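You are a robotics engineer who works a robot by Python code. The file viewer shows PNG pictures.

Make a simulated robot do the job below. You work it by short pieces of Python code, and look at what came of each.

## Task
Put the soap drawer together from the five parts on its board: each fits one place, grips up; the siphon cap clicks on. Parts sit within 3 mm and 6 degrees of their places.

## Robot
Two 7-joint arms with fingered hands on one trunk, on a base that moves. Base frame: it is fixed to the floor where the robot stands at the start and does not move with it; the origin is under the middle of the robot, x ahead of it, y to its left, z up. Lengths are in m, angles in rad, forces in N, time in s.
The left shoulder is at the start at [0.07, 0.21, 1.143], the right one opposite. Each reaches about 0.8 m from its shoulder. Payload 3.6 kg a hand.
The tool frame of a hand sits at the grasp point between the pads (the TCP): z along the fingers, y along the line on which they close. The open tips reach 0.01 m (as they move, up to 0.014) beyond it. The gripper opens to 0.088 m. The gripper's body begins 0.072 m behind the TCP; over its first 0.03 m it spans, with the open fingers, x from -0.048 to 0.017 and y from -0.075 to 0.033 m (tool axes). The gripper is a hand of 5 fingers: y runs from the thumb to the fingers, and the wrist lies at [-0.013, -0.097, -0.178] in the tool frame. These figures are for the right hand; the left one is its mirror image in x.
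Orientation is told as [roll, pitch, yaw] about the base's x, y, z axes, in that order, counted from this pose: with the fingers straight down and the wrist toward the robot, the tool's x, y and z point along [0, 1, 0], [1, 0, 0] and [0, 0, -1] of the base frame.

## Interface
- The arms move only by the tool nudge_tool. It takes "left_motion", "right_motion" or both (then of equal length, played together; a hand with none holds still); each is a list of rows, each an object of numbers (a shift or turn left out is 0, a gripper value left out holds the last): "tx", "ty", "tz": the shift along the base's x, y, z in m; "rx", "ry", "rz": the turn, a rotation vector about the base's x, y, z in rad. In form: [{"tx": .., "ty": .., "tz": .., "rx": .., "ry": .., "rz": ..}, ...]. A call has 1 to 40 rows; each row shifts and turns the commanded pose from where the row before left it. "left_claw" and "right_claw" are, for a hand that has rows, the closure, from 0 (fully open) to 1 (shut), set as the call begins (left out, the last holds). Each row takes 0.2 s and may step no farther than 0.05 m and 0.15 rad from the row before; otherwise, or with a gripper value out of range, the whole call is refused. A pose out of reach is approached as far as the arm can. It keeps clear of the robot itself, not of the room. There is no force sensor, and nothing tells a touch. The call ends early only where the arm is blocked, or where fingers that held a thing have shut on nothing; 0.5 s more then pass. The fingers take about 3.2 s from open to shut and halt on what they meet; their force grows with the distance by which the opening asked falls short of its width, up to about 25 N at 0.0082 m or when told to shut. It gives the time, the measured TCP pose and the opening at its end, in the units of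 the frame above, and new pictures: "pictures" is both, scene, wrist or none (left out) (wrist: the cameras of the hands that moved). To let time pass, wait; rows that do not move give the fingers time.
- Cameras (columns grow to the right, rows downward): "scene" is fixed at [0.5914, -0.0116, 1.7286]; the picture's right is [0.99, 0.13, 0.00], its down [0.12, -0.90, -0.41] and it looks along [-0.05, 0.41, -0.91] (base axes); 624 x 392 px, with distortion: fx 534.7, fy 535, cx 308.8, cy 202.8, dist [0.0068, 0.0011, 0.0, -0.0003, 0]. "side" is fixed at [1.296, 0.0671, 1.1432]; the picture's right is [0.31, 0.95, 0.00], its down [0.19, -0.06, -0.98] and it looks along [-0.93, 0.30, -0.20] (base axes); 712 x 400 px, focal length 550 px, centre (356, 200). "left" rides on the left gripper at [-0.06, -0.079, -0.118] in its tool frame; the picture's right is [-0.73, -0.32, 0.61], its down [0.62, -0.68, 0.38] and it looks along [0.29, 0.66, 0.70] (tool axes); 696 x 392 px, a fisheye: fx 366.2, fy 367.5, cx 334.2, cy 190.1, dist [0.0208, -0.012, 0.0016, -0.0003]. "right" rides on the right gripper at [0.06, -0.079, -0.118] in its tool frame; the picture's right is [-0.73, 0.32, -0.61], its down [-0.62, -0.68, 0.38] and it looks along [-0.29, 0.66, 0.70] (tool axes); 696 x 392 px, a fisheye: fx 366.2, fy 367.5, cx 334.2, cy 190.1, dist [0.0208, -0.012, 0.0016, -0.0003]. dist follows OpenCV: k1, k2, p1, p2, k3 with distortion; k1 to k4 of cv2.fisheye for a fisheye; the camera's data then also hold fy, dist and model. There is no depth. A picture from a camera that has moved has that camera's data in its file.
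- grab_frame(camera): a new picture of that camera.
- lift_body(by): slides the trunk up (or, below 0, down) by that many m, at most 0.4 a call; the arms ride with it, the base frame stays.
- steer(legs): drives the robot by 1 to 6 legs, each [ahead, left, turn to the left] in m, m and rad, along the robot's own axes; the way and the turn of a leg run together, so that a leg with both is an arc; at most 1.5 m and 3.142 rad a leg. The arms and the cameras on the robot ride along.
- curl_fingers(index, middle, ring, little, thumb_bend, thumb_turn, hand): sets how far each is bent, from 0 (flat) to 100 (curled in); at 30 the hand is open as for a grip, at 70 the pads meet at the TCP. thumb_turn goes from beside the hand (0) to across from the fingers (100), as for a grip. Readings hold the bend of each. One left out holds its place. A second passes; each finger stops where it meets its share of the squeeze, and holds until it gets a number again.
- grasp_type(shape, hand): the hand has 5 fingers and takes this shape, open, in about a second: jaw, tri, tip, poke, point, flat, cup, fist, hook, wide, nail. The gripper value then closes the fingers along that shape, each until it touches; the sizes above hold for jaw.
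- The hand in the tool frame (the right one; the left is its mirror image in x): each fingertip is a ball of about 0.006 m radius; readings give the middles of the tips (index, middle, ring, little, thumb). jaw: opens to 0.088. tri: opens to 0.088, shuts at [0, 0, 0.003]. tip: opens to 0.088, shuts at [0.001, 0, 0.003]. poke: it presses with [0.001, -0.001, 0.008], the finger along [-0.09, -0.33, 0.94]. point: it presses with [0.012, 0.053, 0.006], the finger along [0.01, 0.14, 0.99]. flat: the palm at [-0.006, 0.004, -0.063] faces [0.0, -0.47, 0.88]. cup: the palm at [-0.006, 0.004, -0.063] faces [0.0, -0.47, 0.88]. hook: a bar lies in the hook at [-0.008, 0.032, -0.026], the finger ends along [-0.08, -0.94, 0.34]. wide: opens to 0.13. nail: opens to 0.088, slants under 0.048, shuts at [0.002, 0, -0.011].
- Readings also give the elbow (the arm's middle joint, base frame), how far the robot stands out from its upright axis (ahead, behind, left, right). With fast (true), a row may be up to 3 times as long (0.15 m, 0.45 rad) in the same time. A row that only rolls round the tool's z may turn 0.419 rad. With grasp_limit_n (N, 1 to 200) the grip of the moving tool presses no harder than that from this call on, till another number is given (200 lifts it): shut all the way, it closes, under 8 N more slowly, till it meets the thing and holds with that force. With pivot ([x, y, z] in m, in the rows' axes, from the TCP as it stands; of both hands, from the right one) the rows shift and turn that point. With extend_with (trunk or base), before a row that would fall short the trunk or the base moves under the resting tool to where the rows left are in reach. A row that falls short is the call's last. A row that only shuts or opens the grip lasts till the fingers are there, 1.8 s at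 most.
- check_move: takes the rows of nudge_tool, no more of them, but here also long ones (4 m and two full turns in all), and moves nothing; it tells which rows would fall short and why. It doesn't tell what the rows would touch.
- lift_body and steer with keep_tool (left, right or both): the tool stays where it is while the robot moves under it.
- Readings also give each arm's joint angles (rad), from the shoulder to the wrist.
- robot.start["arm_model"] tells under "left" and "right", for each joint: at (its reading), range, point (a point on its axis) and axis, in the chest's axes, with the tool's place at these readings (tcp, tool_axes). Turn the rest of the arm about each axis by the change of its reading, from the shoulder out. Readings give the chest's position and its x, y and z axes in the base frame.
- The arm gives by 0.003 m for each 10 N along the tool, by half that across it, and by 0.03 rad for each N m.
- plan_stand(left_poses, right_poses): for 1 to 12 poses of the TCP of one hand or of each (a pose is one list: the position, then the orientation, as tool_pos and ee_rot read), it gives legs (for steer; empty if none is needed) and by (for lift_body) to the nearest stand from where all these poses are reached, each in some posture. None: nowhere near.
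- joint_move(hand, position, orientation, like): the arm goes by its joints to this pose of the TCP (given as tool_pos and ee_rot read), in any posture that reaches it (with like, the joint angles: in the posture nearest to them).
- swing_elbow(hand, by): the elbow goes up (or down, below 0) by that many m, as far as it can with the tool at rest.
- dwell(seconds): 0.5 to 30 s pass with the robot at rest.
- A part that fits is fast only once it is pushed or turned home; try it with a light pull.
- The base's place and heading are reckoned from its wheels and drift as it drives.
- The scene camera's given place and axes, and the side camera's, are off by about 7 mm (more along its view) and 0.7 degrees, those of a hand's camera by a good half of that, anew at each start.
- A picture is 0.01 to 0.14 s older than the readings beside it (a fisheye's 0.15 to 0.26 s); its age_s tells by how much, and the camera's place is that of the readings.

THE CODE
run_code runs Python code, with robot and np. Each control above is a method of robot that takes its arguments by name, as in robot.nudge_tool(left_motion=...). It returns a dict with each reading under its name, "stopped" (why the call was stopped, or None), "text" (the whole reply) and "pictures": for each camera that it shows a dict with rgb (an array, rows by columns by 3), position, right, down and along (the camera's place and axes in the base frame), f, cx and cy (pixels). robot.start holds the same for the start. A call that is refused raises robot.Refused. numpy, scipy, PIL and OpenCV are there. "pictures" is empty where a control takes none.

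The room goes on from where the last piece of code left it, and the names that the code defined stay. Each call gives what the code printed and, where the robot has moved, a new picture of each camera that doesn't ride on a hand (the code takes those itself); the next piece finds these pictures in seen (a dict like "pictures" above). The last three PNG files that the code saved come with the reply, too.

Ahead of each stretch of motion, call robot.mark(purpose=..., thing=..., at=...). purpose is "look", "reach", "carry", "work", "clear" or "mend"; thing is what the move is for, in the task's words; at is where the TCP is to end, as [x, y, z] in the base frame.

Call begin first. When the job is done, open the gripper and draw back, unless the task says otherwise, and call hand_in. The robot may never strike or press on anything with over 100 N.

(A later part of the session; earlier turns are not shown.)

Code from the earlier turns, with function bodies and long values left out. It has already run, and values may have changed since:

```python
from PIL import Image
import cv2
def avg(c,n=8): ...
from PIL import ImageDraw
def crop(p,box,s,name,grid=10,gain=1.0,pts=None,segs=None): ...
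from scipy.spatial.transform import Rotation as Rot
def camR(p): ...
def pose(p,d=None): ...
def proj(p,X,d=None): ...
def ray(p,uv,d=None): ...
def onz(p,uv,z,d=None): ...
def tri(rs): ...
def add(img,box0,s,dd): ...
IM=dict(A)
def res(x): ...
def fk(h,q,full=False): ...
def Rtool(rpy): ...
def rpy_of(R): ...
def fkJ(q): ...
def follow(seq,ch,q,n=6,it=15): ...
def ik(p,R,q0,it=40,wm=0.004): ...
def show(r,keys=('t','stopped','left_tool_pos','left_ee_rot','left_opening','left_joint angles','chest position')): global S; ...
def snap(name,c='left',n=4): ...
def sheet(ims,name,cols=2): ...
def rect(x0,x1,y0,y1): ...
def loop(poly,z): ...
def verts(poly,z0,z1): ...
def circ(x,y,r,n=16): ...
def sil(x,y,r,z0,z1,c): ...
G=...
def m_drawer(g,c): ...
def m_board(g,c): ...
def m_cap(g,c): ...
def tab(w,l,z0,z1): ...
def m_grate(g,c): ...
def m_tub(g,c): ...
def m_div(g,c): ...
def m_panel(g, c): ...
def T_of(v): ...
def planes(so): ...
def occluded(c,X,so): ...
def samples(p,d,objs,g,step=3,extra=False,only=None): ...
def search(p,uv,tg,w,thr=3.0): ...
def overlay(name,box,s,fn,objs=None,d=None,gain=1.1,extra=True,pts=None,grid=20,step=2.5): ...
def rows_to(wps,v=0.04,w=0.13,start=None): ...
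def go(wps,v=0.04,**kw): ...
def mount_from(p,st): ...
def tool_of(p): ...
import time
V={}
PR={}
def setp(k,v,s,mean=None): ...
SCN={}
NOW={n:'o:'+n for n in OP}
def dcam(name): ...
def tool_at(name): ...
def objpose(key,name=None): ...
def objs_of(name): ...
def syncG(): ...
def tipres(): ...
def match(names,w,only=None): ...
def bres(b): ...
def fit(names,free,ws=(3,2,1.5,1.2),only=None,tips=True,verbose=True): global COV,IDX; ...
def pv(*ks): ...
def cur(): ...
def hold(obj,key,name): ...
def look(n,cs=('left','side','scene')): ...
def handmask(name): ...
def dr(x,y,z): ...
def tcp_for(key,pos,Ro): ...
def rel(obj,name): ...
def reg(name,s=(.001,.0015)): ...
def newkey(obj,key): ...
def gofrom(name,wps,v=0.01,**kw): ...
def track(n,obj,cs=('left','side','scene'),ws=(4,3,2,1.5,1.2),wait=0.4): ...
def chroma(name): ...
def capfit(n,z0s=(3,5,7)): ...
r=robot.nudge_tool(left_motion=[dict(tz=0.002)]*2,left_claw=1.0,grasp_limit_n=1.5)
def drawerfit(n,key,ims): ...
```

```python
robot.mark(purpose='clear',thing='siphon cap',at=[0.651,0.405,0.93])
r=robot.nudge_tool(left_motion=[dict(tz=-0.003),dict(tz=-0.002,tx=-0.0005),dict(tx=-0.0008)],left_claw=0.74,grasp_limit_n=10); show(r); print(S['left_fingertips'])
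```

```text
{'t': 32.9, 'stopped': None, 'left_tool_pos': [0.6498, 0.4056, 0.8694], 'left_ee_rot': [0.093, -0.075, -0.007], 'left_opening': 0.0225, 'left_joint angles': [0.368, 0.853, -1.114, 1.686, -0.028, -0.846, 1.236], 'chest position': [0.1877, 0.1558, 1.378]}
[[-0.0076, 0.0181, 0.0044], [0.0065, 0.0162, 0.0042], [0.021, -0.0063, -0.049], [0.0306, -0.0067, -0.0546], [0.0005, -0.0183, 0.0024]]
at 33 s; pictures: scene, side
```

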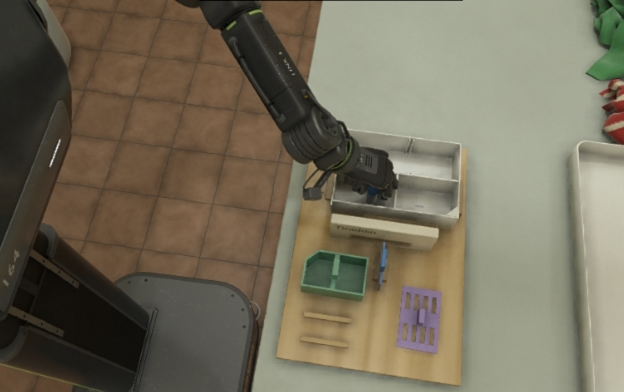

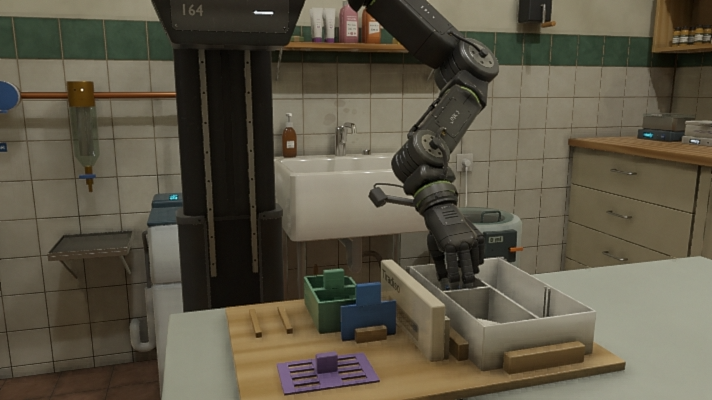

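```python
NOW['cap']='w:capm12'
setp('o:drawer2',V['o:drawer'],np.array([.003,.003,.02])); NOW['drawer']='o:drawer2'
dv=V['o:div']; print(dv)
robot.mark(purpose='reach',thing='divider',at=[dv[0],dv[1],0.896])
p0,_=cur()
go([(p0+[0,0,0.04],None,0.015),([0.655,0.385,0.94],[0.04,-0.03,dv[2]],0.03),([0.673,0.295,0.938],[0,0,dv[2]],0.035),([dv[0],dv[1],0.922],None,0.015)])
time.sleep(0.4); nm=look(15)
fit(nm,lambda k:k in('i:L15','o:drawer2'),ws=(4,3,2,1.5),tips=False); pv('i:L15','o:drawer2','o:drawer'); print(tool_at('L15')[1],rpy_of(tool_at('L15')[0]))
overlay('L15',(200,60,696,392),2.8,'a.png',gain=1.2)
overlay('scene15',(315,115,475,260),6,'b.png')
```

```text
[ 0.6768  0.2744 -0.0144]
{'t': 35.5, 'stopped': None, 'left_tool_pos': [0.6755, 0.2745, 0.9199], 'left_ee_rot': [0.003, 0.001, -0.007], 'left_opening': 0.0242, 'left_joint angles': [0.546, 0.606, -1.157, 1.73, 0.154, -1.131, 1.159], 'chest position': [0.189, 0.1536, 1.377]}
{'L15': (956, 0.17), 'side15': (1016, 0.25), 'scene15': (763, 0.19)}
i:L15 [-0.0014 -0.0006  0.0002 -0.0015 -0.0011  0.0005] +- [0.0001 0.0001 0.0001 0.0007 0.0006 0.0005]
o:drawer2 [ 0.5807  0.4457 -0.0164] +- [0.0001 0.0002 0.0014]
o:drawer [ 0.5813  0.4461 -0.0164] +- 
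[0.6753 0.2761 0.9217] [ 0.0039  0.0015 -0.0095]
at 36 s; pictures: scene, side, a.png, b.png
```

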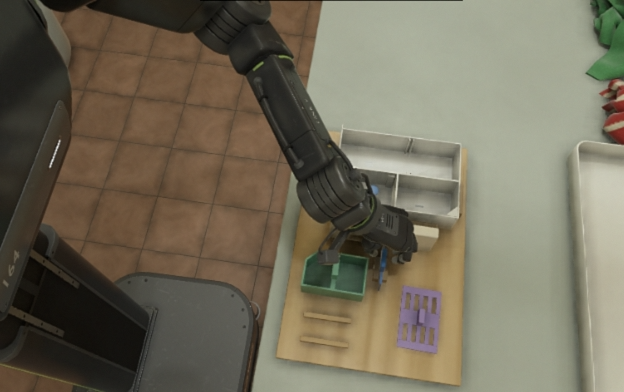

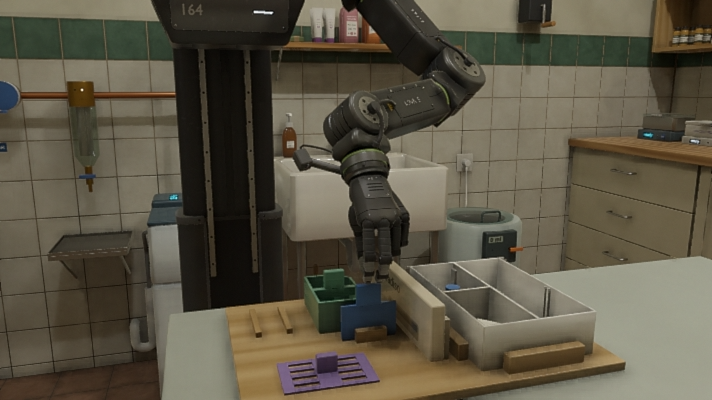

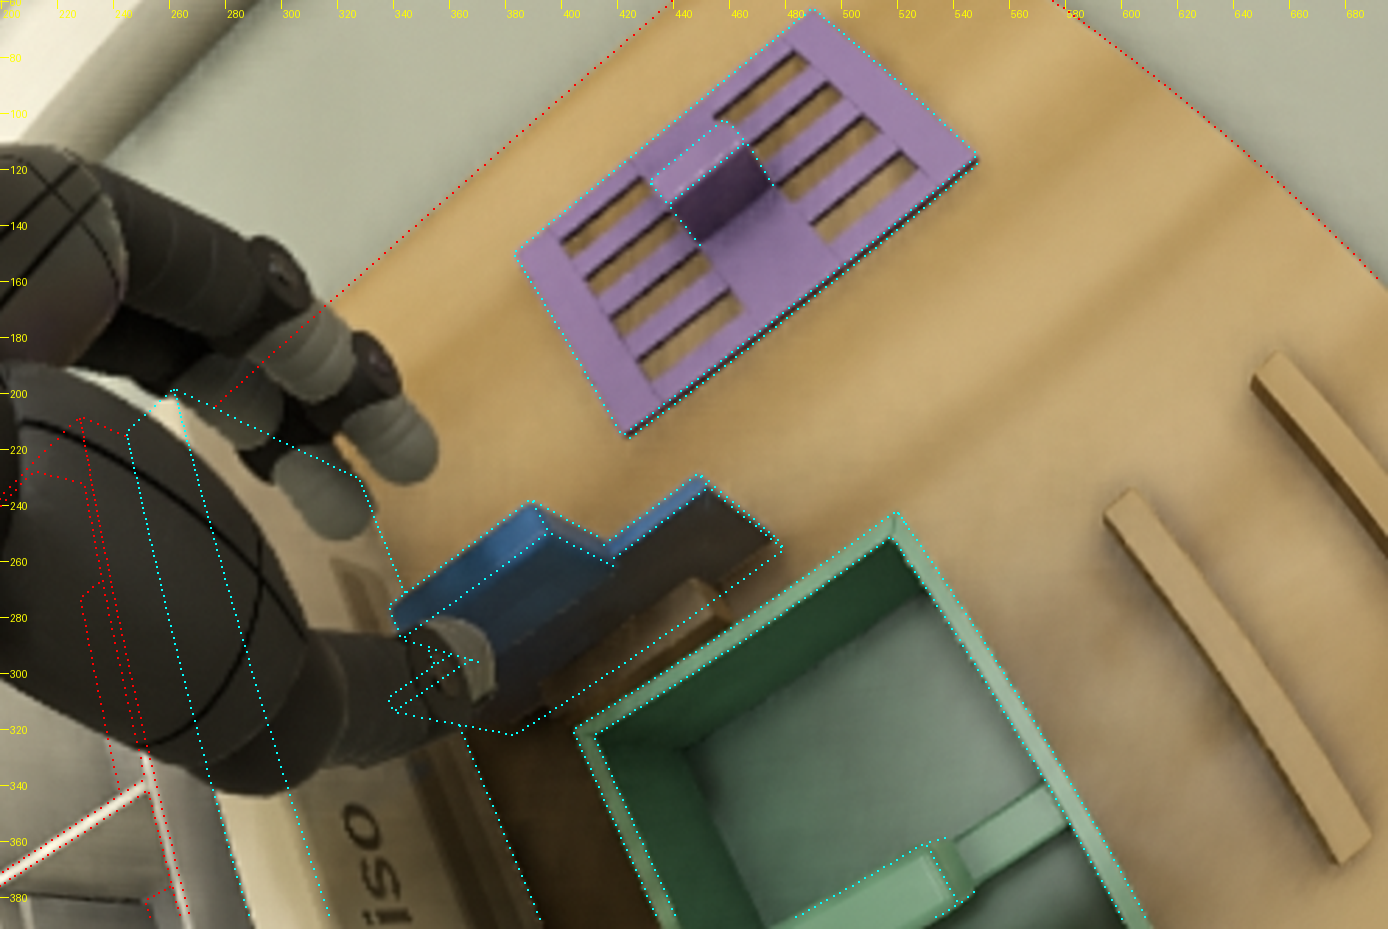

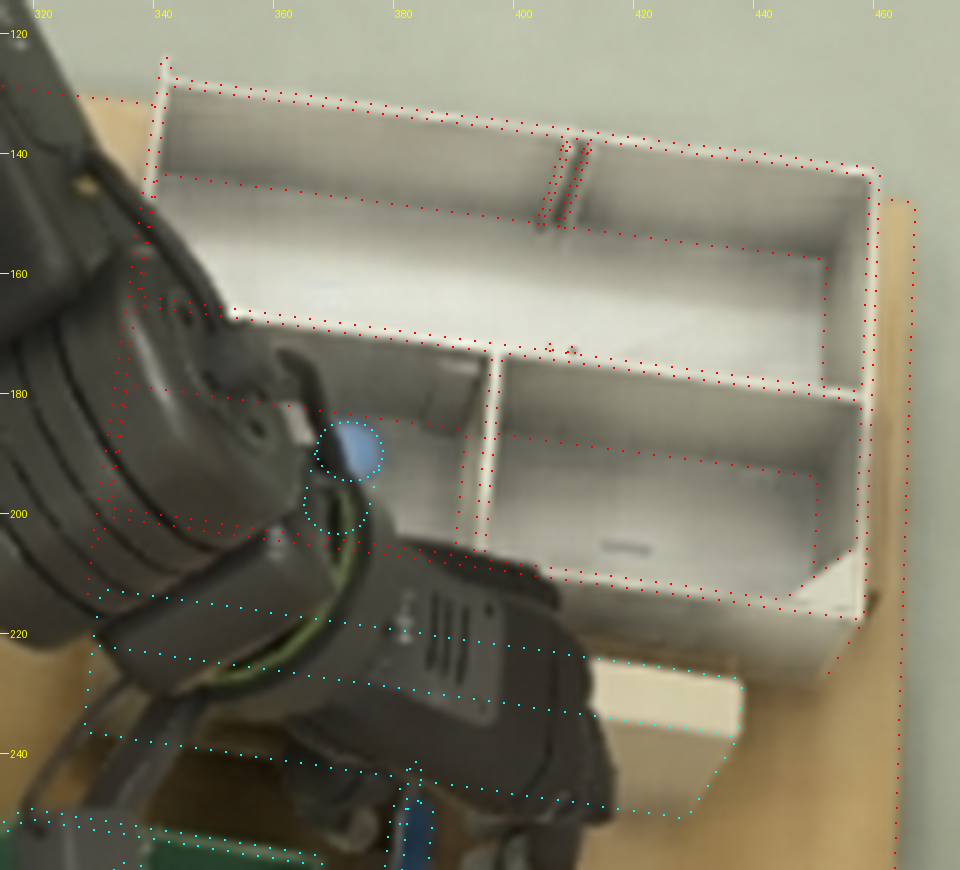

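```python
gofrom('L15',[([dv[0],dv[1],0.894],[0,0,dv[2]],0.01)])
r=robot.nudge_tool(left_motion=[{}],left_claw=1.0,grasp_limit_n=10); show(r); print(r['left_fingertips'])
nm=look(16); fit(['L16'],lambda k:k=='i:L16',ws=(4,3,2,1.5),tips=False); hold('div','h:div16','L16'); print(V['h:div16'])
track(17,'div',wait=0)
sheet([overlay('L17',(280,180,500,360),3.5,None,gain=1.5),overlay('side17',(325,255,410,345),7,None,gain=1.7)],'a.png')
```

```text
{'t': 36.7, 'stopped': None, 'left_tool_pos': [0.6791, 0.2744, 0.8935], 'left_ee_rot': [0.001, 0.004, -0.019], 'left_opening': 0.0242, 'left_joint angles': [0.529, 0.571, -1.166, 1.63, 0.122, -1.052, 1.155], 'chest position': [0.1889, 0.1537, 1.377]}
{'t': 38.8, 'stopped': None, 'left_tool_pos': [0.6792, 0.2744, 0.8935], 'left_ee_rot': [0.003, 0.004, -0.019], 'left_opening': 0.0044, 'left_joint angles': [0.527, 0.571, -1.166, 1.63, 0.122, -1.052, 1.157], 'chest position': [0.1889, 0.1537, 1.377]}
[[-0.0073, 0.006, 0.0029], [0.0083, 0.005, 0.0018], [0.0215, -0.006, -0.0517], [0.0294, -0.0071, -0.056], [-0.0006, -0.0114, 0.0023]]
{'L16': (972, 0.22)}
[-0.002   0.0002 -0.0611 -0.0027 -0.0007  0.0044]
{'L17': (953, 0.19), 'side17': (971, 0.24), 'scene17': (772, 0.19)}
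h:div17 [ 0.0007  0.0003 -0.061  -0.0052 -0.055   0.018 ] +- [0.0001 0.0002 0.0002 0.0031 0.0038 0.0035]
i:L17 [-0.0007  0.0002 -0.0004 -0.0009 -0.0015 -0.0003] +- [0.0001 0.0001 0.0001 0.0007 0.0007 0.0004]
tcp [0.6789 0.274  0.8949] rel (array([ 101.58, -169.67,    0.2 ]), array([-0.16, -3.09,  0.88]))
at 39 s; pictures: scene, side, a.png
```

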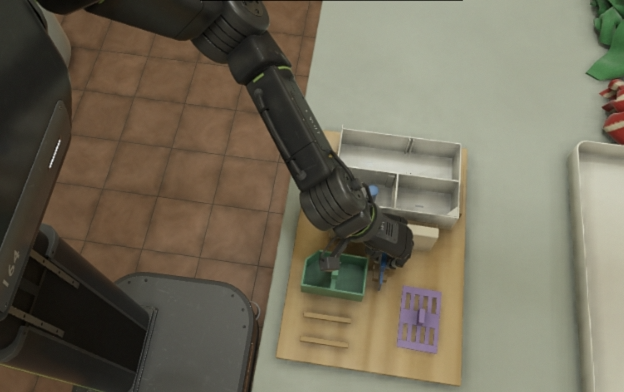

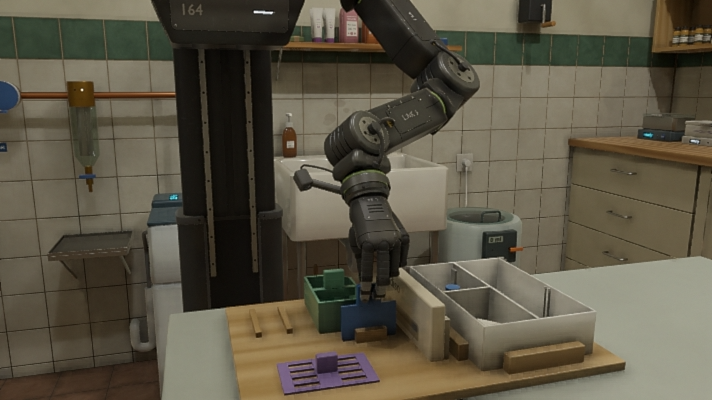

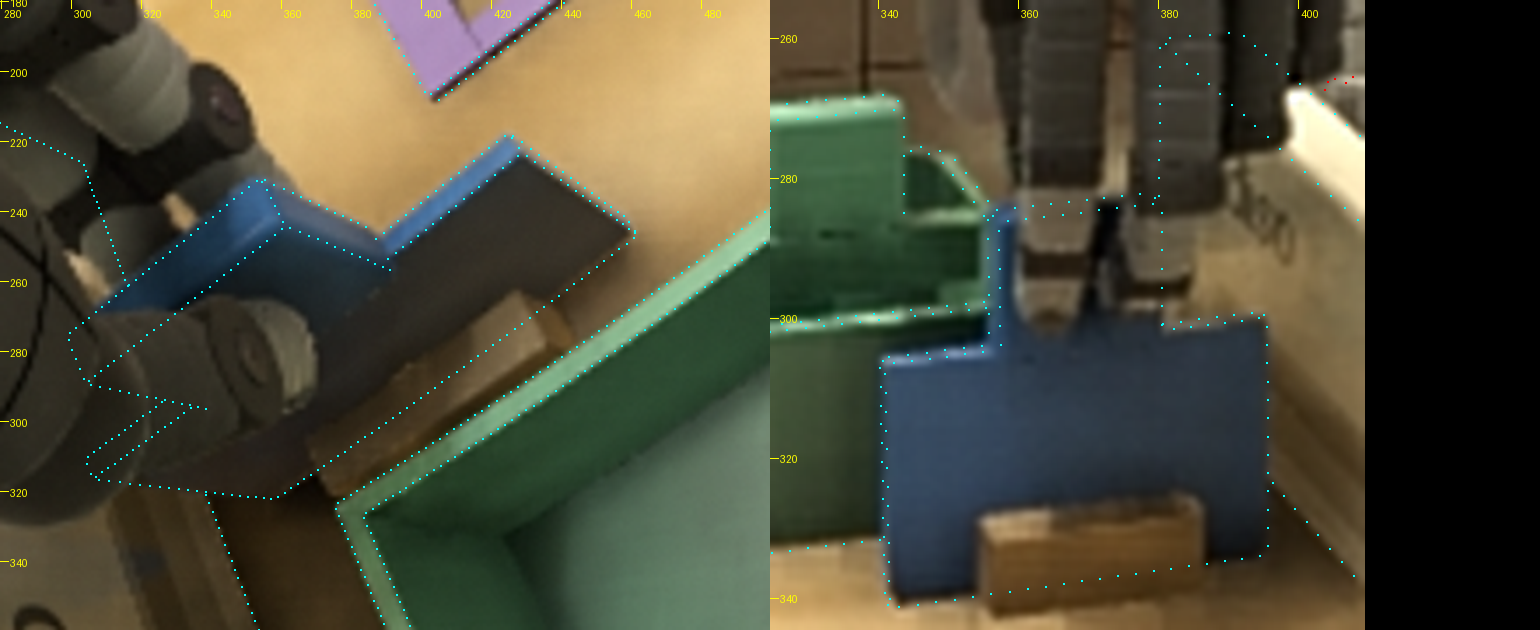

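```python
def ortho(name,obj,o,ex,ey,xr,yr,s=20,gain=1.2,step=2,contrast=False):
    R,t=objpose(SCN[name][obj],name); xs=np.arange(xr[0],xr[1],1/s); ys=np.arange(yr[1],yr[0],-1/s); X,Y=np.meshgrid(xs,ys)
    Pw=(np.array(o)+X.reshape(-1,1)*np.array(ex)+Y.reshape(-1,1)*np.array(ey))@R.T/1000+t
    uv=proj(IM[name],Pw,dcam(name)).reshape(*X.shape,2).astype(np.float32)
    a=cv2.remap(np.asarray(IM[name]['rgb'],np.float32),uv[...,0],uv[...,1],cv2.INTER_LANCZOS4)*gain
    if contrast: a=(a-np.percentile(a,.5))/(np.percentile(a,99.8)-np.percentile(a,.5))*255
    im=Image.fromarray(np.clip(a,0,255).astype(np.uint8)); d=ImageDraw.Draw(im)
    for x in range(int(np.ceil(xr[0]/step))*step,int(xr[1])+1,step):
        u=(x-xr[0])*s; d.line([(u,0),(u,7)],fill=(255,0,0)); d.text((u-6,8),str(x),fill=(255,0,0))
        for y in range(int(np.ceil(yr[0]/step))*step,int(yr[1])+1,step): d.point((u,(yr[1]-y)*s),fill=(255,0,0))
    for y in range(int(np.ceil(yr[0]/step))*step,int(yr[1])+1,step):
        v=(yr[1]-y)*s; d.line([(0,v),(7,v)],fill=(255,0,0)); d.text((9,v-5),str(y),fill=(255,0,0))
    return im
ex,ey,ez=np.eye(3)
sheet([ortho('L3','drawer',(0,0,52),ex,ey,(119,140),(60,78),contrast=True),ortho('L4','drawer',(0,0,52),ex,ey,(119,140),(60,78),contrast=True),ortho('L3','drawer',(0,0,52),ex,ey,(119,140),(-9,9),contrast=True),
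ortho('L2','drawer',(0,0,52),ex,ey,(119,140),(60,78),contrast=True),ortho('scene','drawer',(0,0,52),ex,ey,(119,140),(60,78),contrast=True),ortho('scene','drawer',(0,0,52),ex,ey,(119,140),(-9,9),contrast=True)],'a.png',3)
sheet([ortho(n,'drawer',(0,69,0),ex,ez,(114,145),(0,60),s=12,step=4,contrast=True) for n in ('L3','L4','scene','side')],'b.png',4)
```

```text
at 39 s; pictures: a.png, b.png
```

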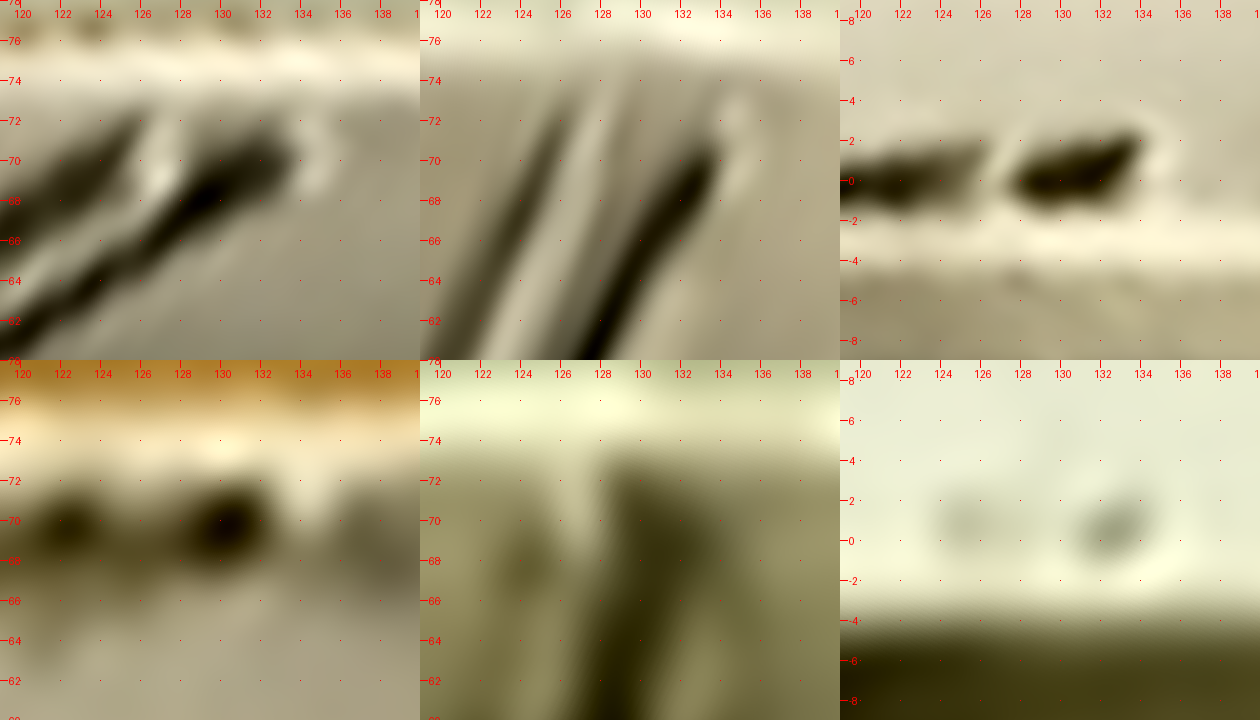

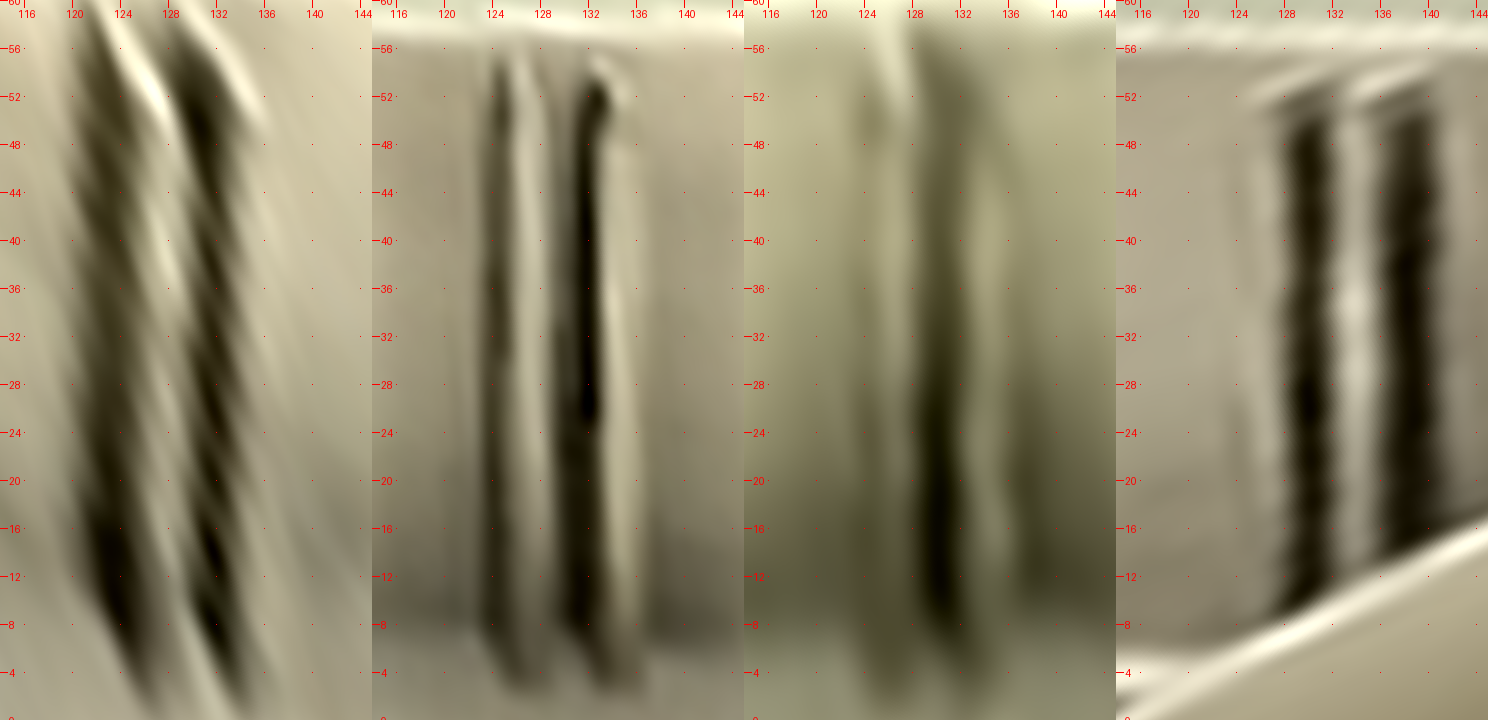

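```python
for k,v in dict(dxs=130.6,dgap=5.2,drd=3.8,dzf=3).items(): setp('g:'+k,[v],1.0)
syncG()
Rd=objpose(NOW['drawer'])[0]; ys=(G['dym']+G['dt']/2+G['dW']/2-G['dt'])/2; print(ys)
p1,R1=tcp_for('h:div17',dr(G['dxs'],ys,64),Rd); print(p1,rpy_of(R1))
p0=tool_at('L17')[1]
wps=[(p0+[-0.001,0,0.024],None,0.008),(p0+[0,0,0.08],None,0.025),([0.684,0.31,0.985],None,0.04),(p1+[-0.004,-0.025,0.018],R1,0.04),(p1,R1,0.012)]
robot.mark(purpose='carry',thing='divider',at=(p1-[0,0,0.061]).tolist())
gofrom('L17',wps); print(S['left_fingertips'])
track(18,'div',ws=(6,4,3,2,1.5,1.2))
overlay('L18',(260,120,620,392),3.6,'a.png',gain=1.2)
sheet([overlay('side18',(470,185,570,300),6,None,gain=1.6),overlay('scene18',(380,110,440,190),9,None,gain=1.3)],'b.png')
```

```text
35.015495801261984
[0.7145 0.4779 0.9587] [ 0.0046  0.0555 -0.0341]
{'t': 42.6, 'stopped': None, 'left_tool_pos': [0.7135, 0.4786, 0.9571], 'left_ee_rot': [0.004, 0.053, -0.029], 'left_opening': 0.0038, 'left_joint angles': [0.639, 1.021, -1.07, 1.616, 0.689, -0.782, 0.737], 'chest position': [0.1888, 0.1551, 1.3786]}
[[-0.0073, 0.006, 0.0029], [0.0068, 0.0051, 0.0027], [0.0211, -0.005, -0.0536], [0.0311, -0.0057, -0.0574], [-0.0006, -0.0114, 0.0023]]
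{'L18': (1130, 0.31), 'side18': (1017, 0.24), 'scene18': (1011, 0.17)}
h:div18 [-0.0011 -0.001  -0.0605 -0.0208 -0.0305  0.0399] +- [0.0002 0.0001 0.0002 0.0031 0.0037 0.0032]
i:L18 [ 0.0014  0.0011 -0.0012 -0.0001  0.0006  0.0013] +- [0.0002 0.0002 0.0001 0.0008 0.0008 0.0005]
tcp [0.712  0.4792 0.9573] rel (array([126.49,  34.9 ,  63.22]), array([-0.91,  1.19,  1.44]))
at 43 s; pictures: scene, side, a.png, b.png
```

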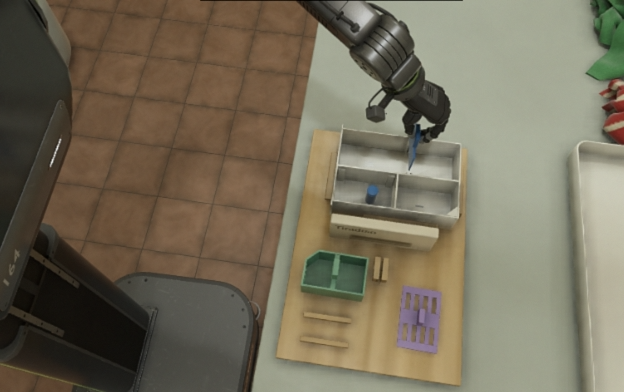

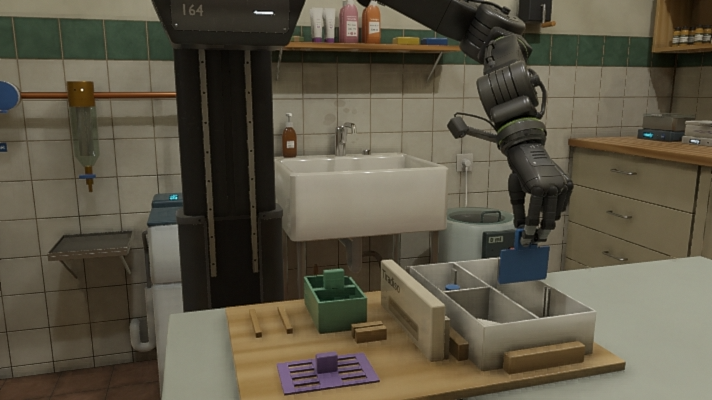

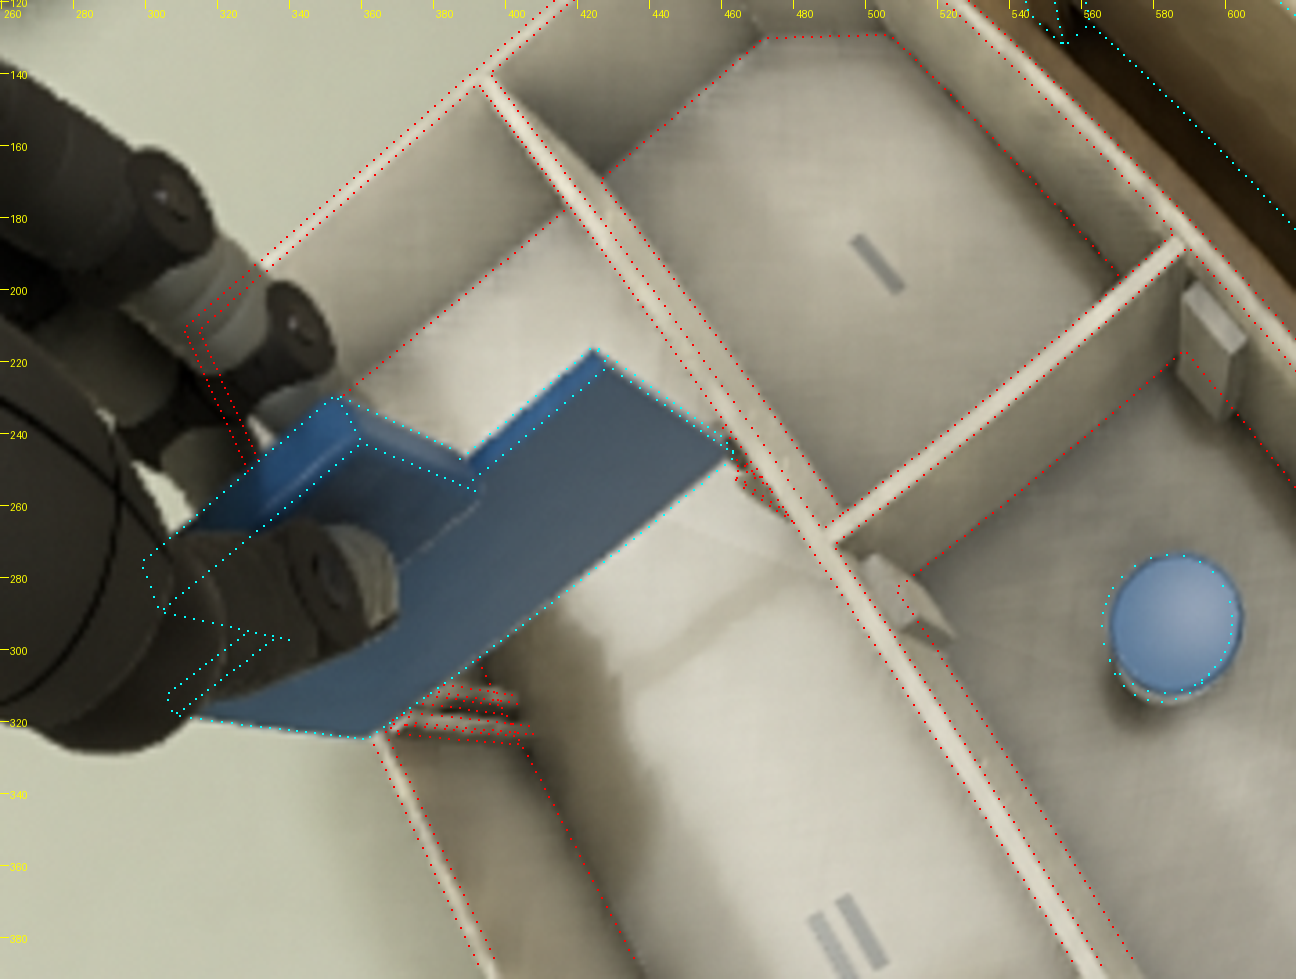

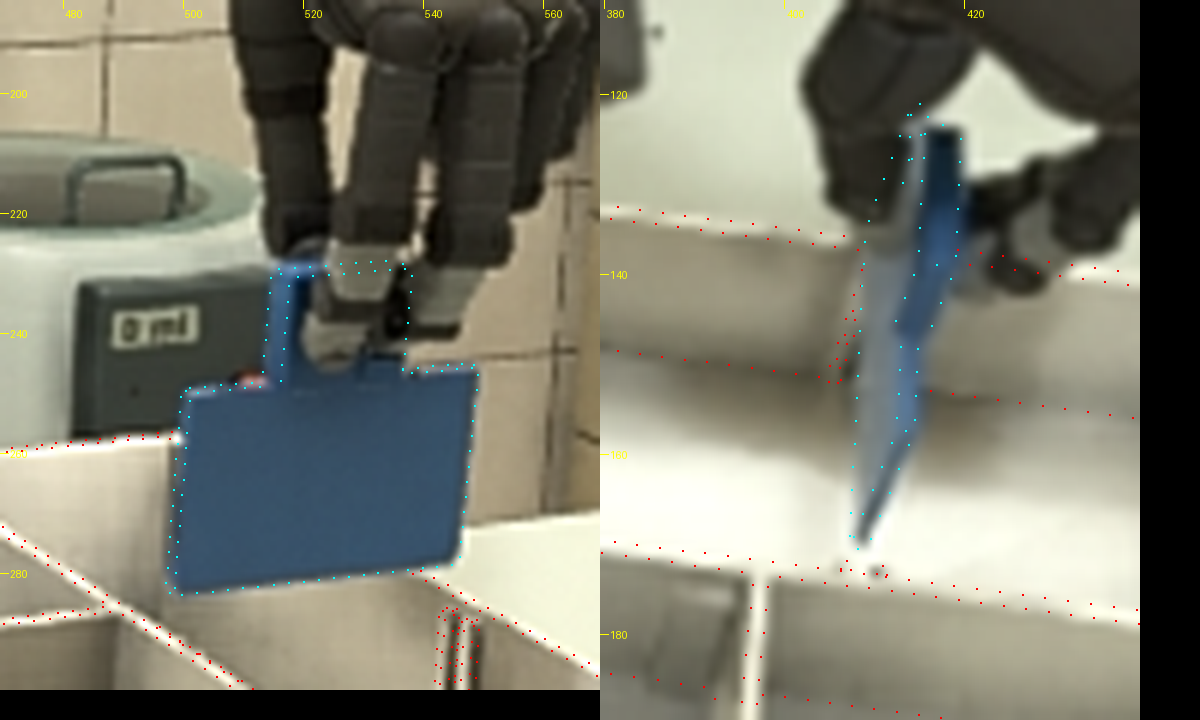

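```python
setp('w:capS',np.r_[dr(G['dpx'],G['dpy'],4.7),0,0,0],np.array([.002,.002,.002,.01,.01,1e-3])); NOW['cap']='w:capS'
for n in (15,16,17,18):
    for c in ('L','side','scene'): SCN[c+str(n)]['cap']='w:capS'
USE=['scene','side','left','right','L2','L3','L4','L5','L6','L9','side9','scene9','L10','L15','L18','side18','scene18']
def gfit(ws=(2,1.5,1.2)):
    keys={k for n in USE for k in SCN[n].values()}|{'i:'+n for n in USE}
    fit(USE,lambda k:k in keys or k[0] in 'gczt',ws=ws)
gfit((2.5,2,1.5,1.2))
pv('c:left','z0','o:drawer','o:drawer2','h:div18','i:L18'); print({k:round(float(v),1) for k,v in G.items()}); print(rel('div','L18'),rel('cap','L18'),tool_at('L18')[1])
sheet([ortho('L18','drawer',(0,0,52),ex,ey,(115,145),(56,80),contrast=True),ortho('L18','drawer',(0,0,52),ex,ey,(115,145),(-12,12),contrast=True),ortho('L18','drawer',(0,68.3,0),ex,ez,(114,145),(0,60),s=12,step=4,contrast=True)],'a.png',3)
sheet([ortho('L18','div',(-1.4,0,0),-ey,ez,(-42,42),(-5,55),s=9,step=4),ortho('side18','div',(1.4,0,0),-ey,ez,(-42,42),(-5,55),s=9,step=4)],'b.png')
```

```text
{'scene': (1058, 0.16), 'side': (1058, 0.23), 'left': (1094, 0.23), 'right': (699, 0.21), 'L2': (1083, 0.2), 'L3': (1628, 0.17), 'L4': (1153, 0.19), 'L5': (375, 0.26), 'L6': (347, 0.25), 'L9': (1329, 0.2), 'side9': (1009, 0.22), 'scene9': (936, 0.17), 'L10': (1286, 0.26), 'L15': (947, 0.15), 'L18': (1157, 0.22), 'side18': (1019, 0.24), 'scene18': (1014, 0.17)}
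c:left [ 0.0001 -0.0001  0.0012 -0.0019  0.001   0.0027] +- [0.0003 0.0004 0.0005 0.0015 0.0012 0.0015]
z0 [0.8333] +- [0.0005]
o:drawer [ 0.5816  0.4463 -0.0173] +- [0.0006 0.0005 0.0019]
o:drawer2 [ 0.581   0.4461 -0.0178] +- [0.0006 0.0005 0.0021]
h:div18 [-0.0007 -0.0009 -0.061  -0.0211 -0.0361  0.0462] +- [0.0005 0.0003 0.0004 0.0032 0.004  0.004 ]
i:L18 [ 0.0013  0.0008 -0.0009 -0.0009  0.0006  0.0015] +- [0.0004 0.0005 0.0004 0.0009 0.001  0.0007]
{'dL': 220.3, 'dW': 149.9, 'dH': 54.5, 'dt': 2.8, 'dym': -3.4, 'dxc': 110.3, 'dfl': 7.3, 'dzf': 3.0, 'dpx': 70.1, 'dpy': -38.5, 'dpr': 3.8, 'dpz': 36.0, 'dxs': 130.6, 'dgap': 5.2, 'drw': 2.0, 'drd': 3.8, 'drz': 52.0, 'dlz': 48.0, 'dld': 4.0, 'dll': 10.0, 'dch': 20.0, 'bL': 298.7, 'bW': 438.2, 'cR': 9.7, 'cH': 37.6, 'gL': 104.1, 'gW': 65.7, 'gT': 2.8, 'gtw': 9.1, 'gtl': 23.0, 'gth': 23.3, 'tL': 104.4, 'tW': 65.7, 'tH': 43.7, 'tt': 2.9, 'tch': 20.0, 'ttw': 9.4, 'ttl': 26.9, 'tth': 67.4, 'vW': 73.1, 'vH': 45.8, 'vT': 3.1, 'vtw': 6.6, 'vtl': 30.9, 'vth': 70.4, 'pL': 179.6, 'pT': 17.4, 'pH': 68.5, 'pco': 87.0, 'pci': 76.3, 'pcd': 7.3, 'pch': 49.7}
(array([126.68,  34.92,  63.08]), array([-0.88,  0.9 ,  1.9 ])) (array([ 69.89, -38.29,   5.54]), array([ 0.03, -0.33,  1.02])) [0.7123 0.4793 0.9573]
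at 43 s; pictures: a.png, b.png
```

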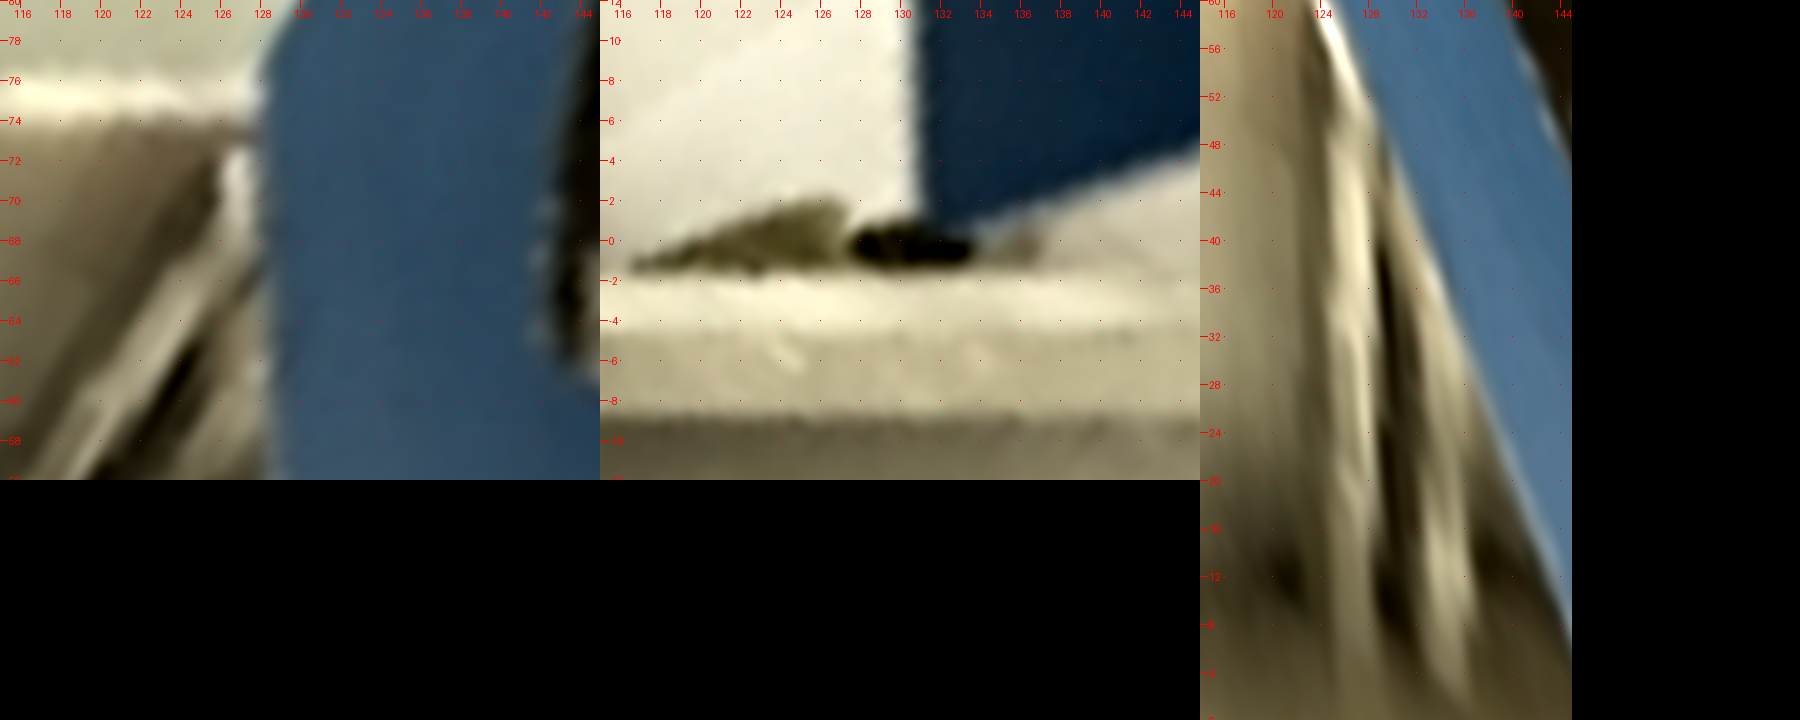

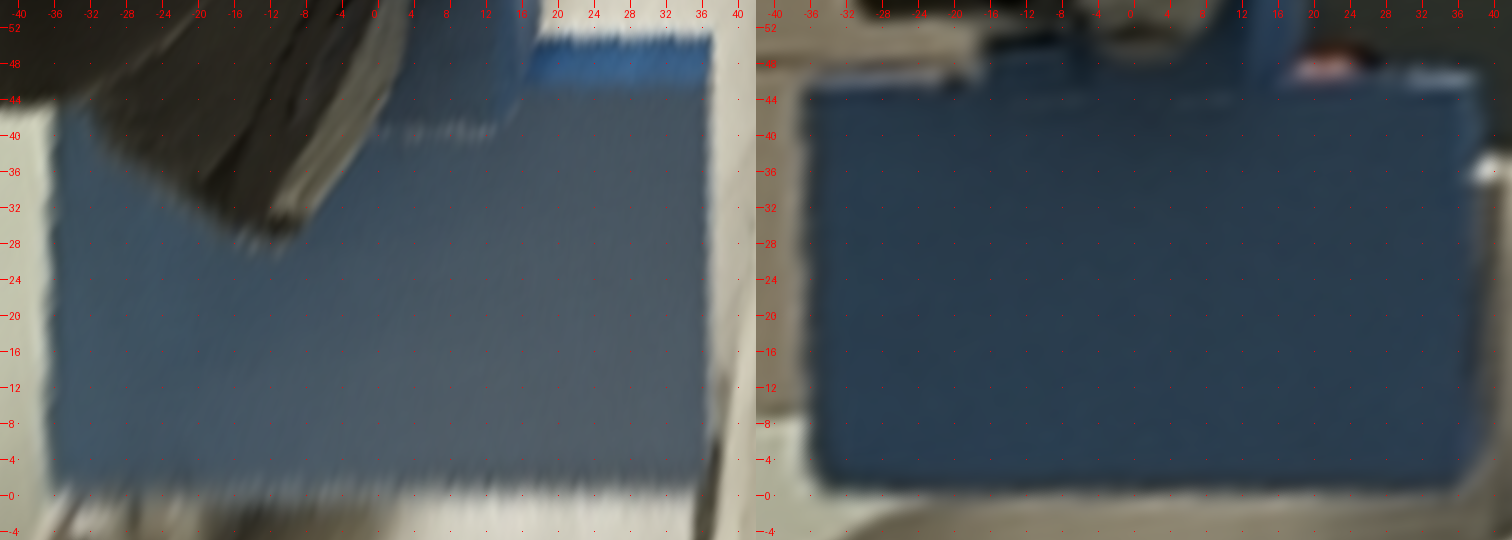

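```python
Rd=objpose(NOW['drawer'])[0]; ys=(G['dym']+G['dt']/2+G['dW']/2-G['dt'])/2; print(ys)
p1,R1=tcp_for('h:div18',dr(G['dxs'],ys,57),Rd); print(p1,rpy_of(R1))
gofrom('L18',[(p1,R1,0.004)])
track(19,'div',ws=(3,2,1.5,1.2))
overlay('L19',(280,190,520,360),5,'a.png',gain=1.2)
sheet([overlay('side19',(470,185,570,300),6,None,gain=1.6),overlay('scene19',(380,110,440,190),9,None,gain=1.3)],'b.png')
```

```text
35.05483023969135
[0.7153 0.4783 0.9513] [ 0.0197  0.0375 -0.0632]
{'t': 43.4, 'stopped': None, 'left_tool_pos': [0.716, 0.4779, 0.9517], 'left_ee_rot': [0.017, 0.037, -0.064], 'left_opening': 0.0038, 'left_joint angles': [0.635, 1.011, -1.082, 1.595, 0.677, -0.747, 0.709], 'chest position': [0.1889, 0.1552, 1.3786]}
{'L19': (1113, 0.26), 'side19': (1013, 0.24), 'scene19': (1010, 0.17)}
h:div19 [-0.0007 -0.0009 -0.0618 -0.025  -0.0302  0.0471] +- [0.0001 0.0001 0.0002 0.0033 0.0038 0.0034]
i:L19 [-0.0013  0.0001 -0.0012 -0.0037  0.0001 -0.005 ] +- [0.0002 0.0002 0.0001 0.0008 0.0009 0.0005]
tcp [0.715  0.4782 0.953 ] rel (array([130.26,  34.57,  57.89]), array([-0.56,  0.43,  0.27]))
at 43 s; pictures: scene, side, a.png, b.png
```

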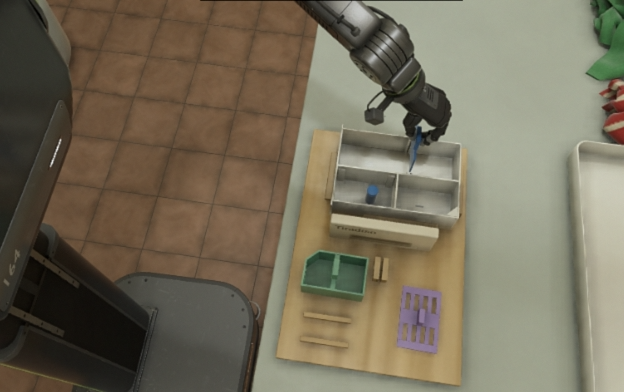

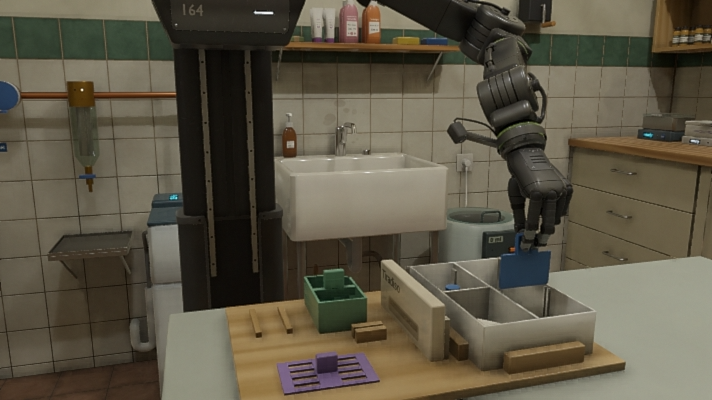

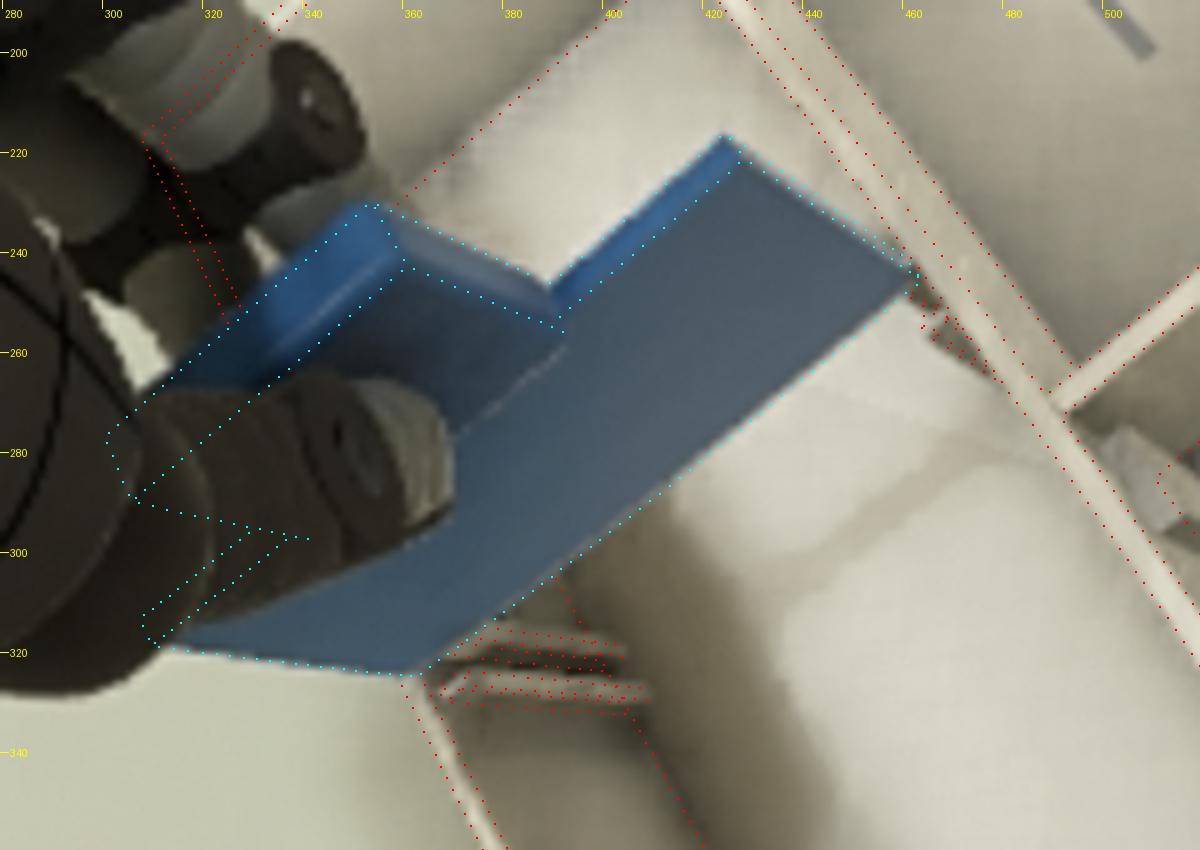

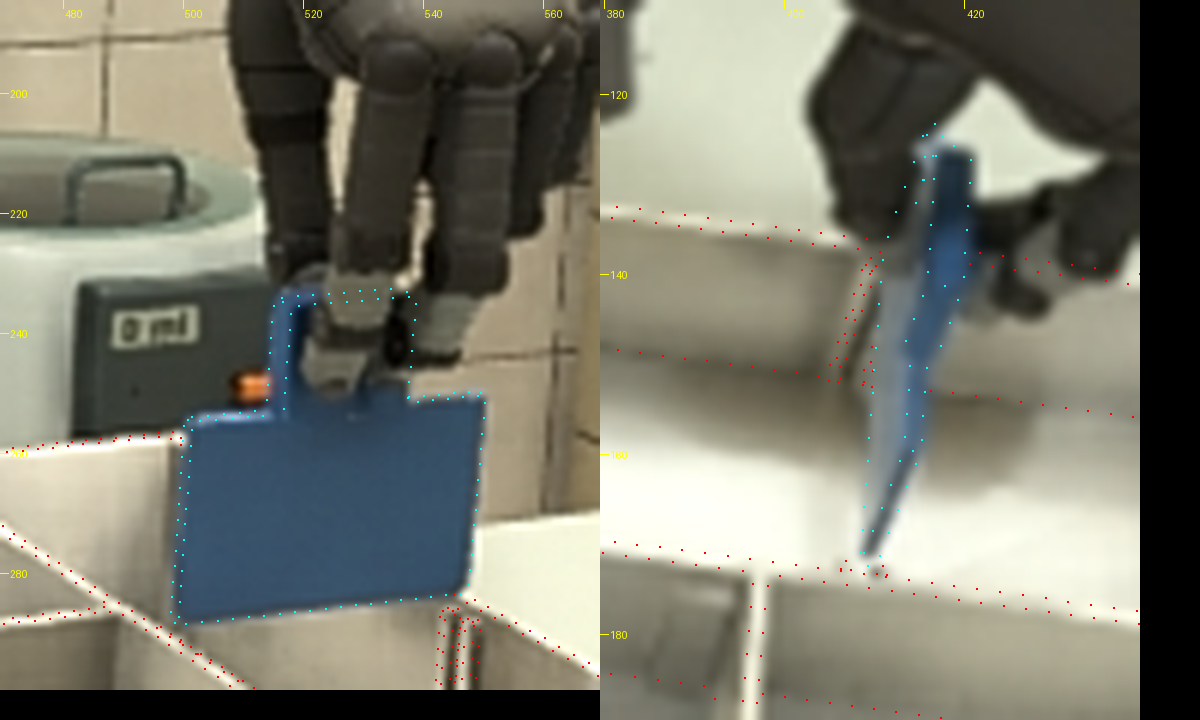

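```python
p1,R1=tcp_for('h:div19',dr(G['dxs'],ys,55.5),Rd)
gofrom('L19',[(p1,R1,0.003),(p1-[0,0,0.012],R1,0.003)])
track(20,'div',ws=(4,3,2,1.5,1.2))
overlay('L20',(280,190,520,360),5,'a.png',gain=1.2,extra=False)
sheet([overlay('side20',(470,205,570,320),6,None,gain=1.6,extra=False),overlay('scene20',(380,110,440,190),9,None,gain=1.3,extra=False)],'b.png')
```

```text
{'t': 45.0, 'stopped': None, 'left_tool_pos': [0.7168, 0.4754, 0.9371], 'left_ee_rot': [0.027, 0.03, -0.064], 'left_opening': 0.0048, 'left_joint angles': [0.618, 0.981, -1.084, 1.56, 0.634, -0.726, 0.721], 'chest position': [0.1888, 0.1552, 1.3786]}
{'L20': (1082, 0.24), 'side20': (1015, 0.24), 'scene20': (996, 0.17)}
h:div20 [-0.0015 -0.0002 -0.0614 -0.0083 -0.0242  0.0463] +- [0.0002 0.0002 0.0002 0.0037 0.0037 0.0033]
i:L20 [-0.0013  0.0007  0.0003  0.0002 -0.0007 -0.0001] +- [0.0002 0.0002 0.0001 0.0007 0.0008 0.0005]
tcp [0.7162 0.4768 0.9389] rel (array([131.4 ,  34.73,  44.3 ]), array([ 1.12,  0.17, -0.13]))
at 45 s; pictures: scene, side, a.png, b.png
```

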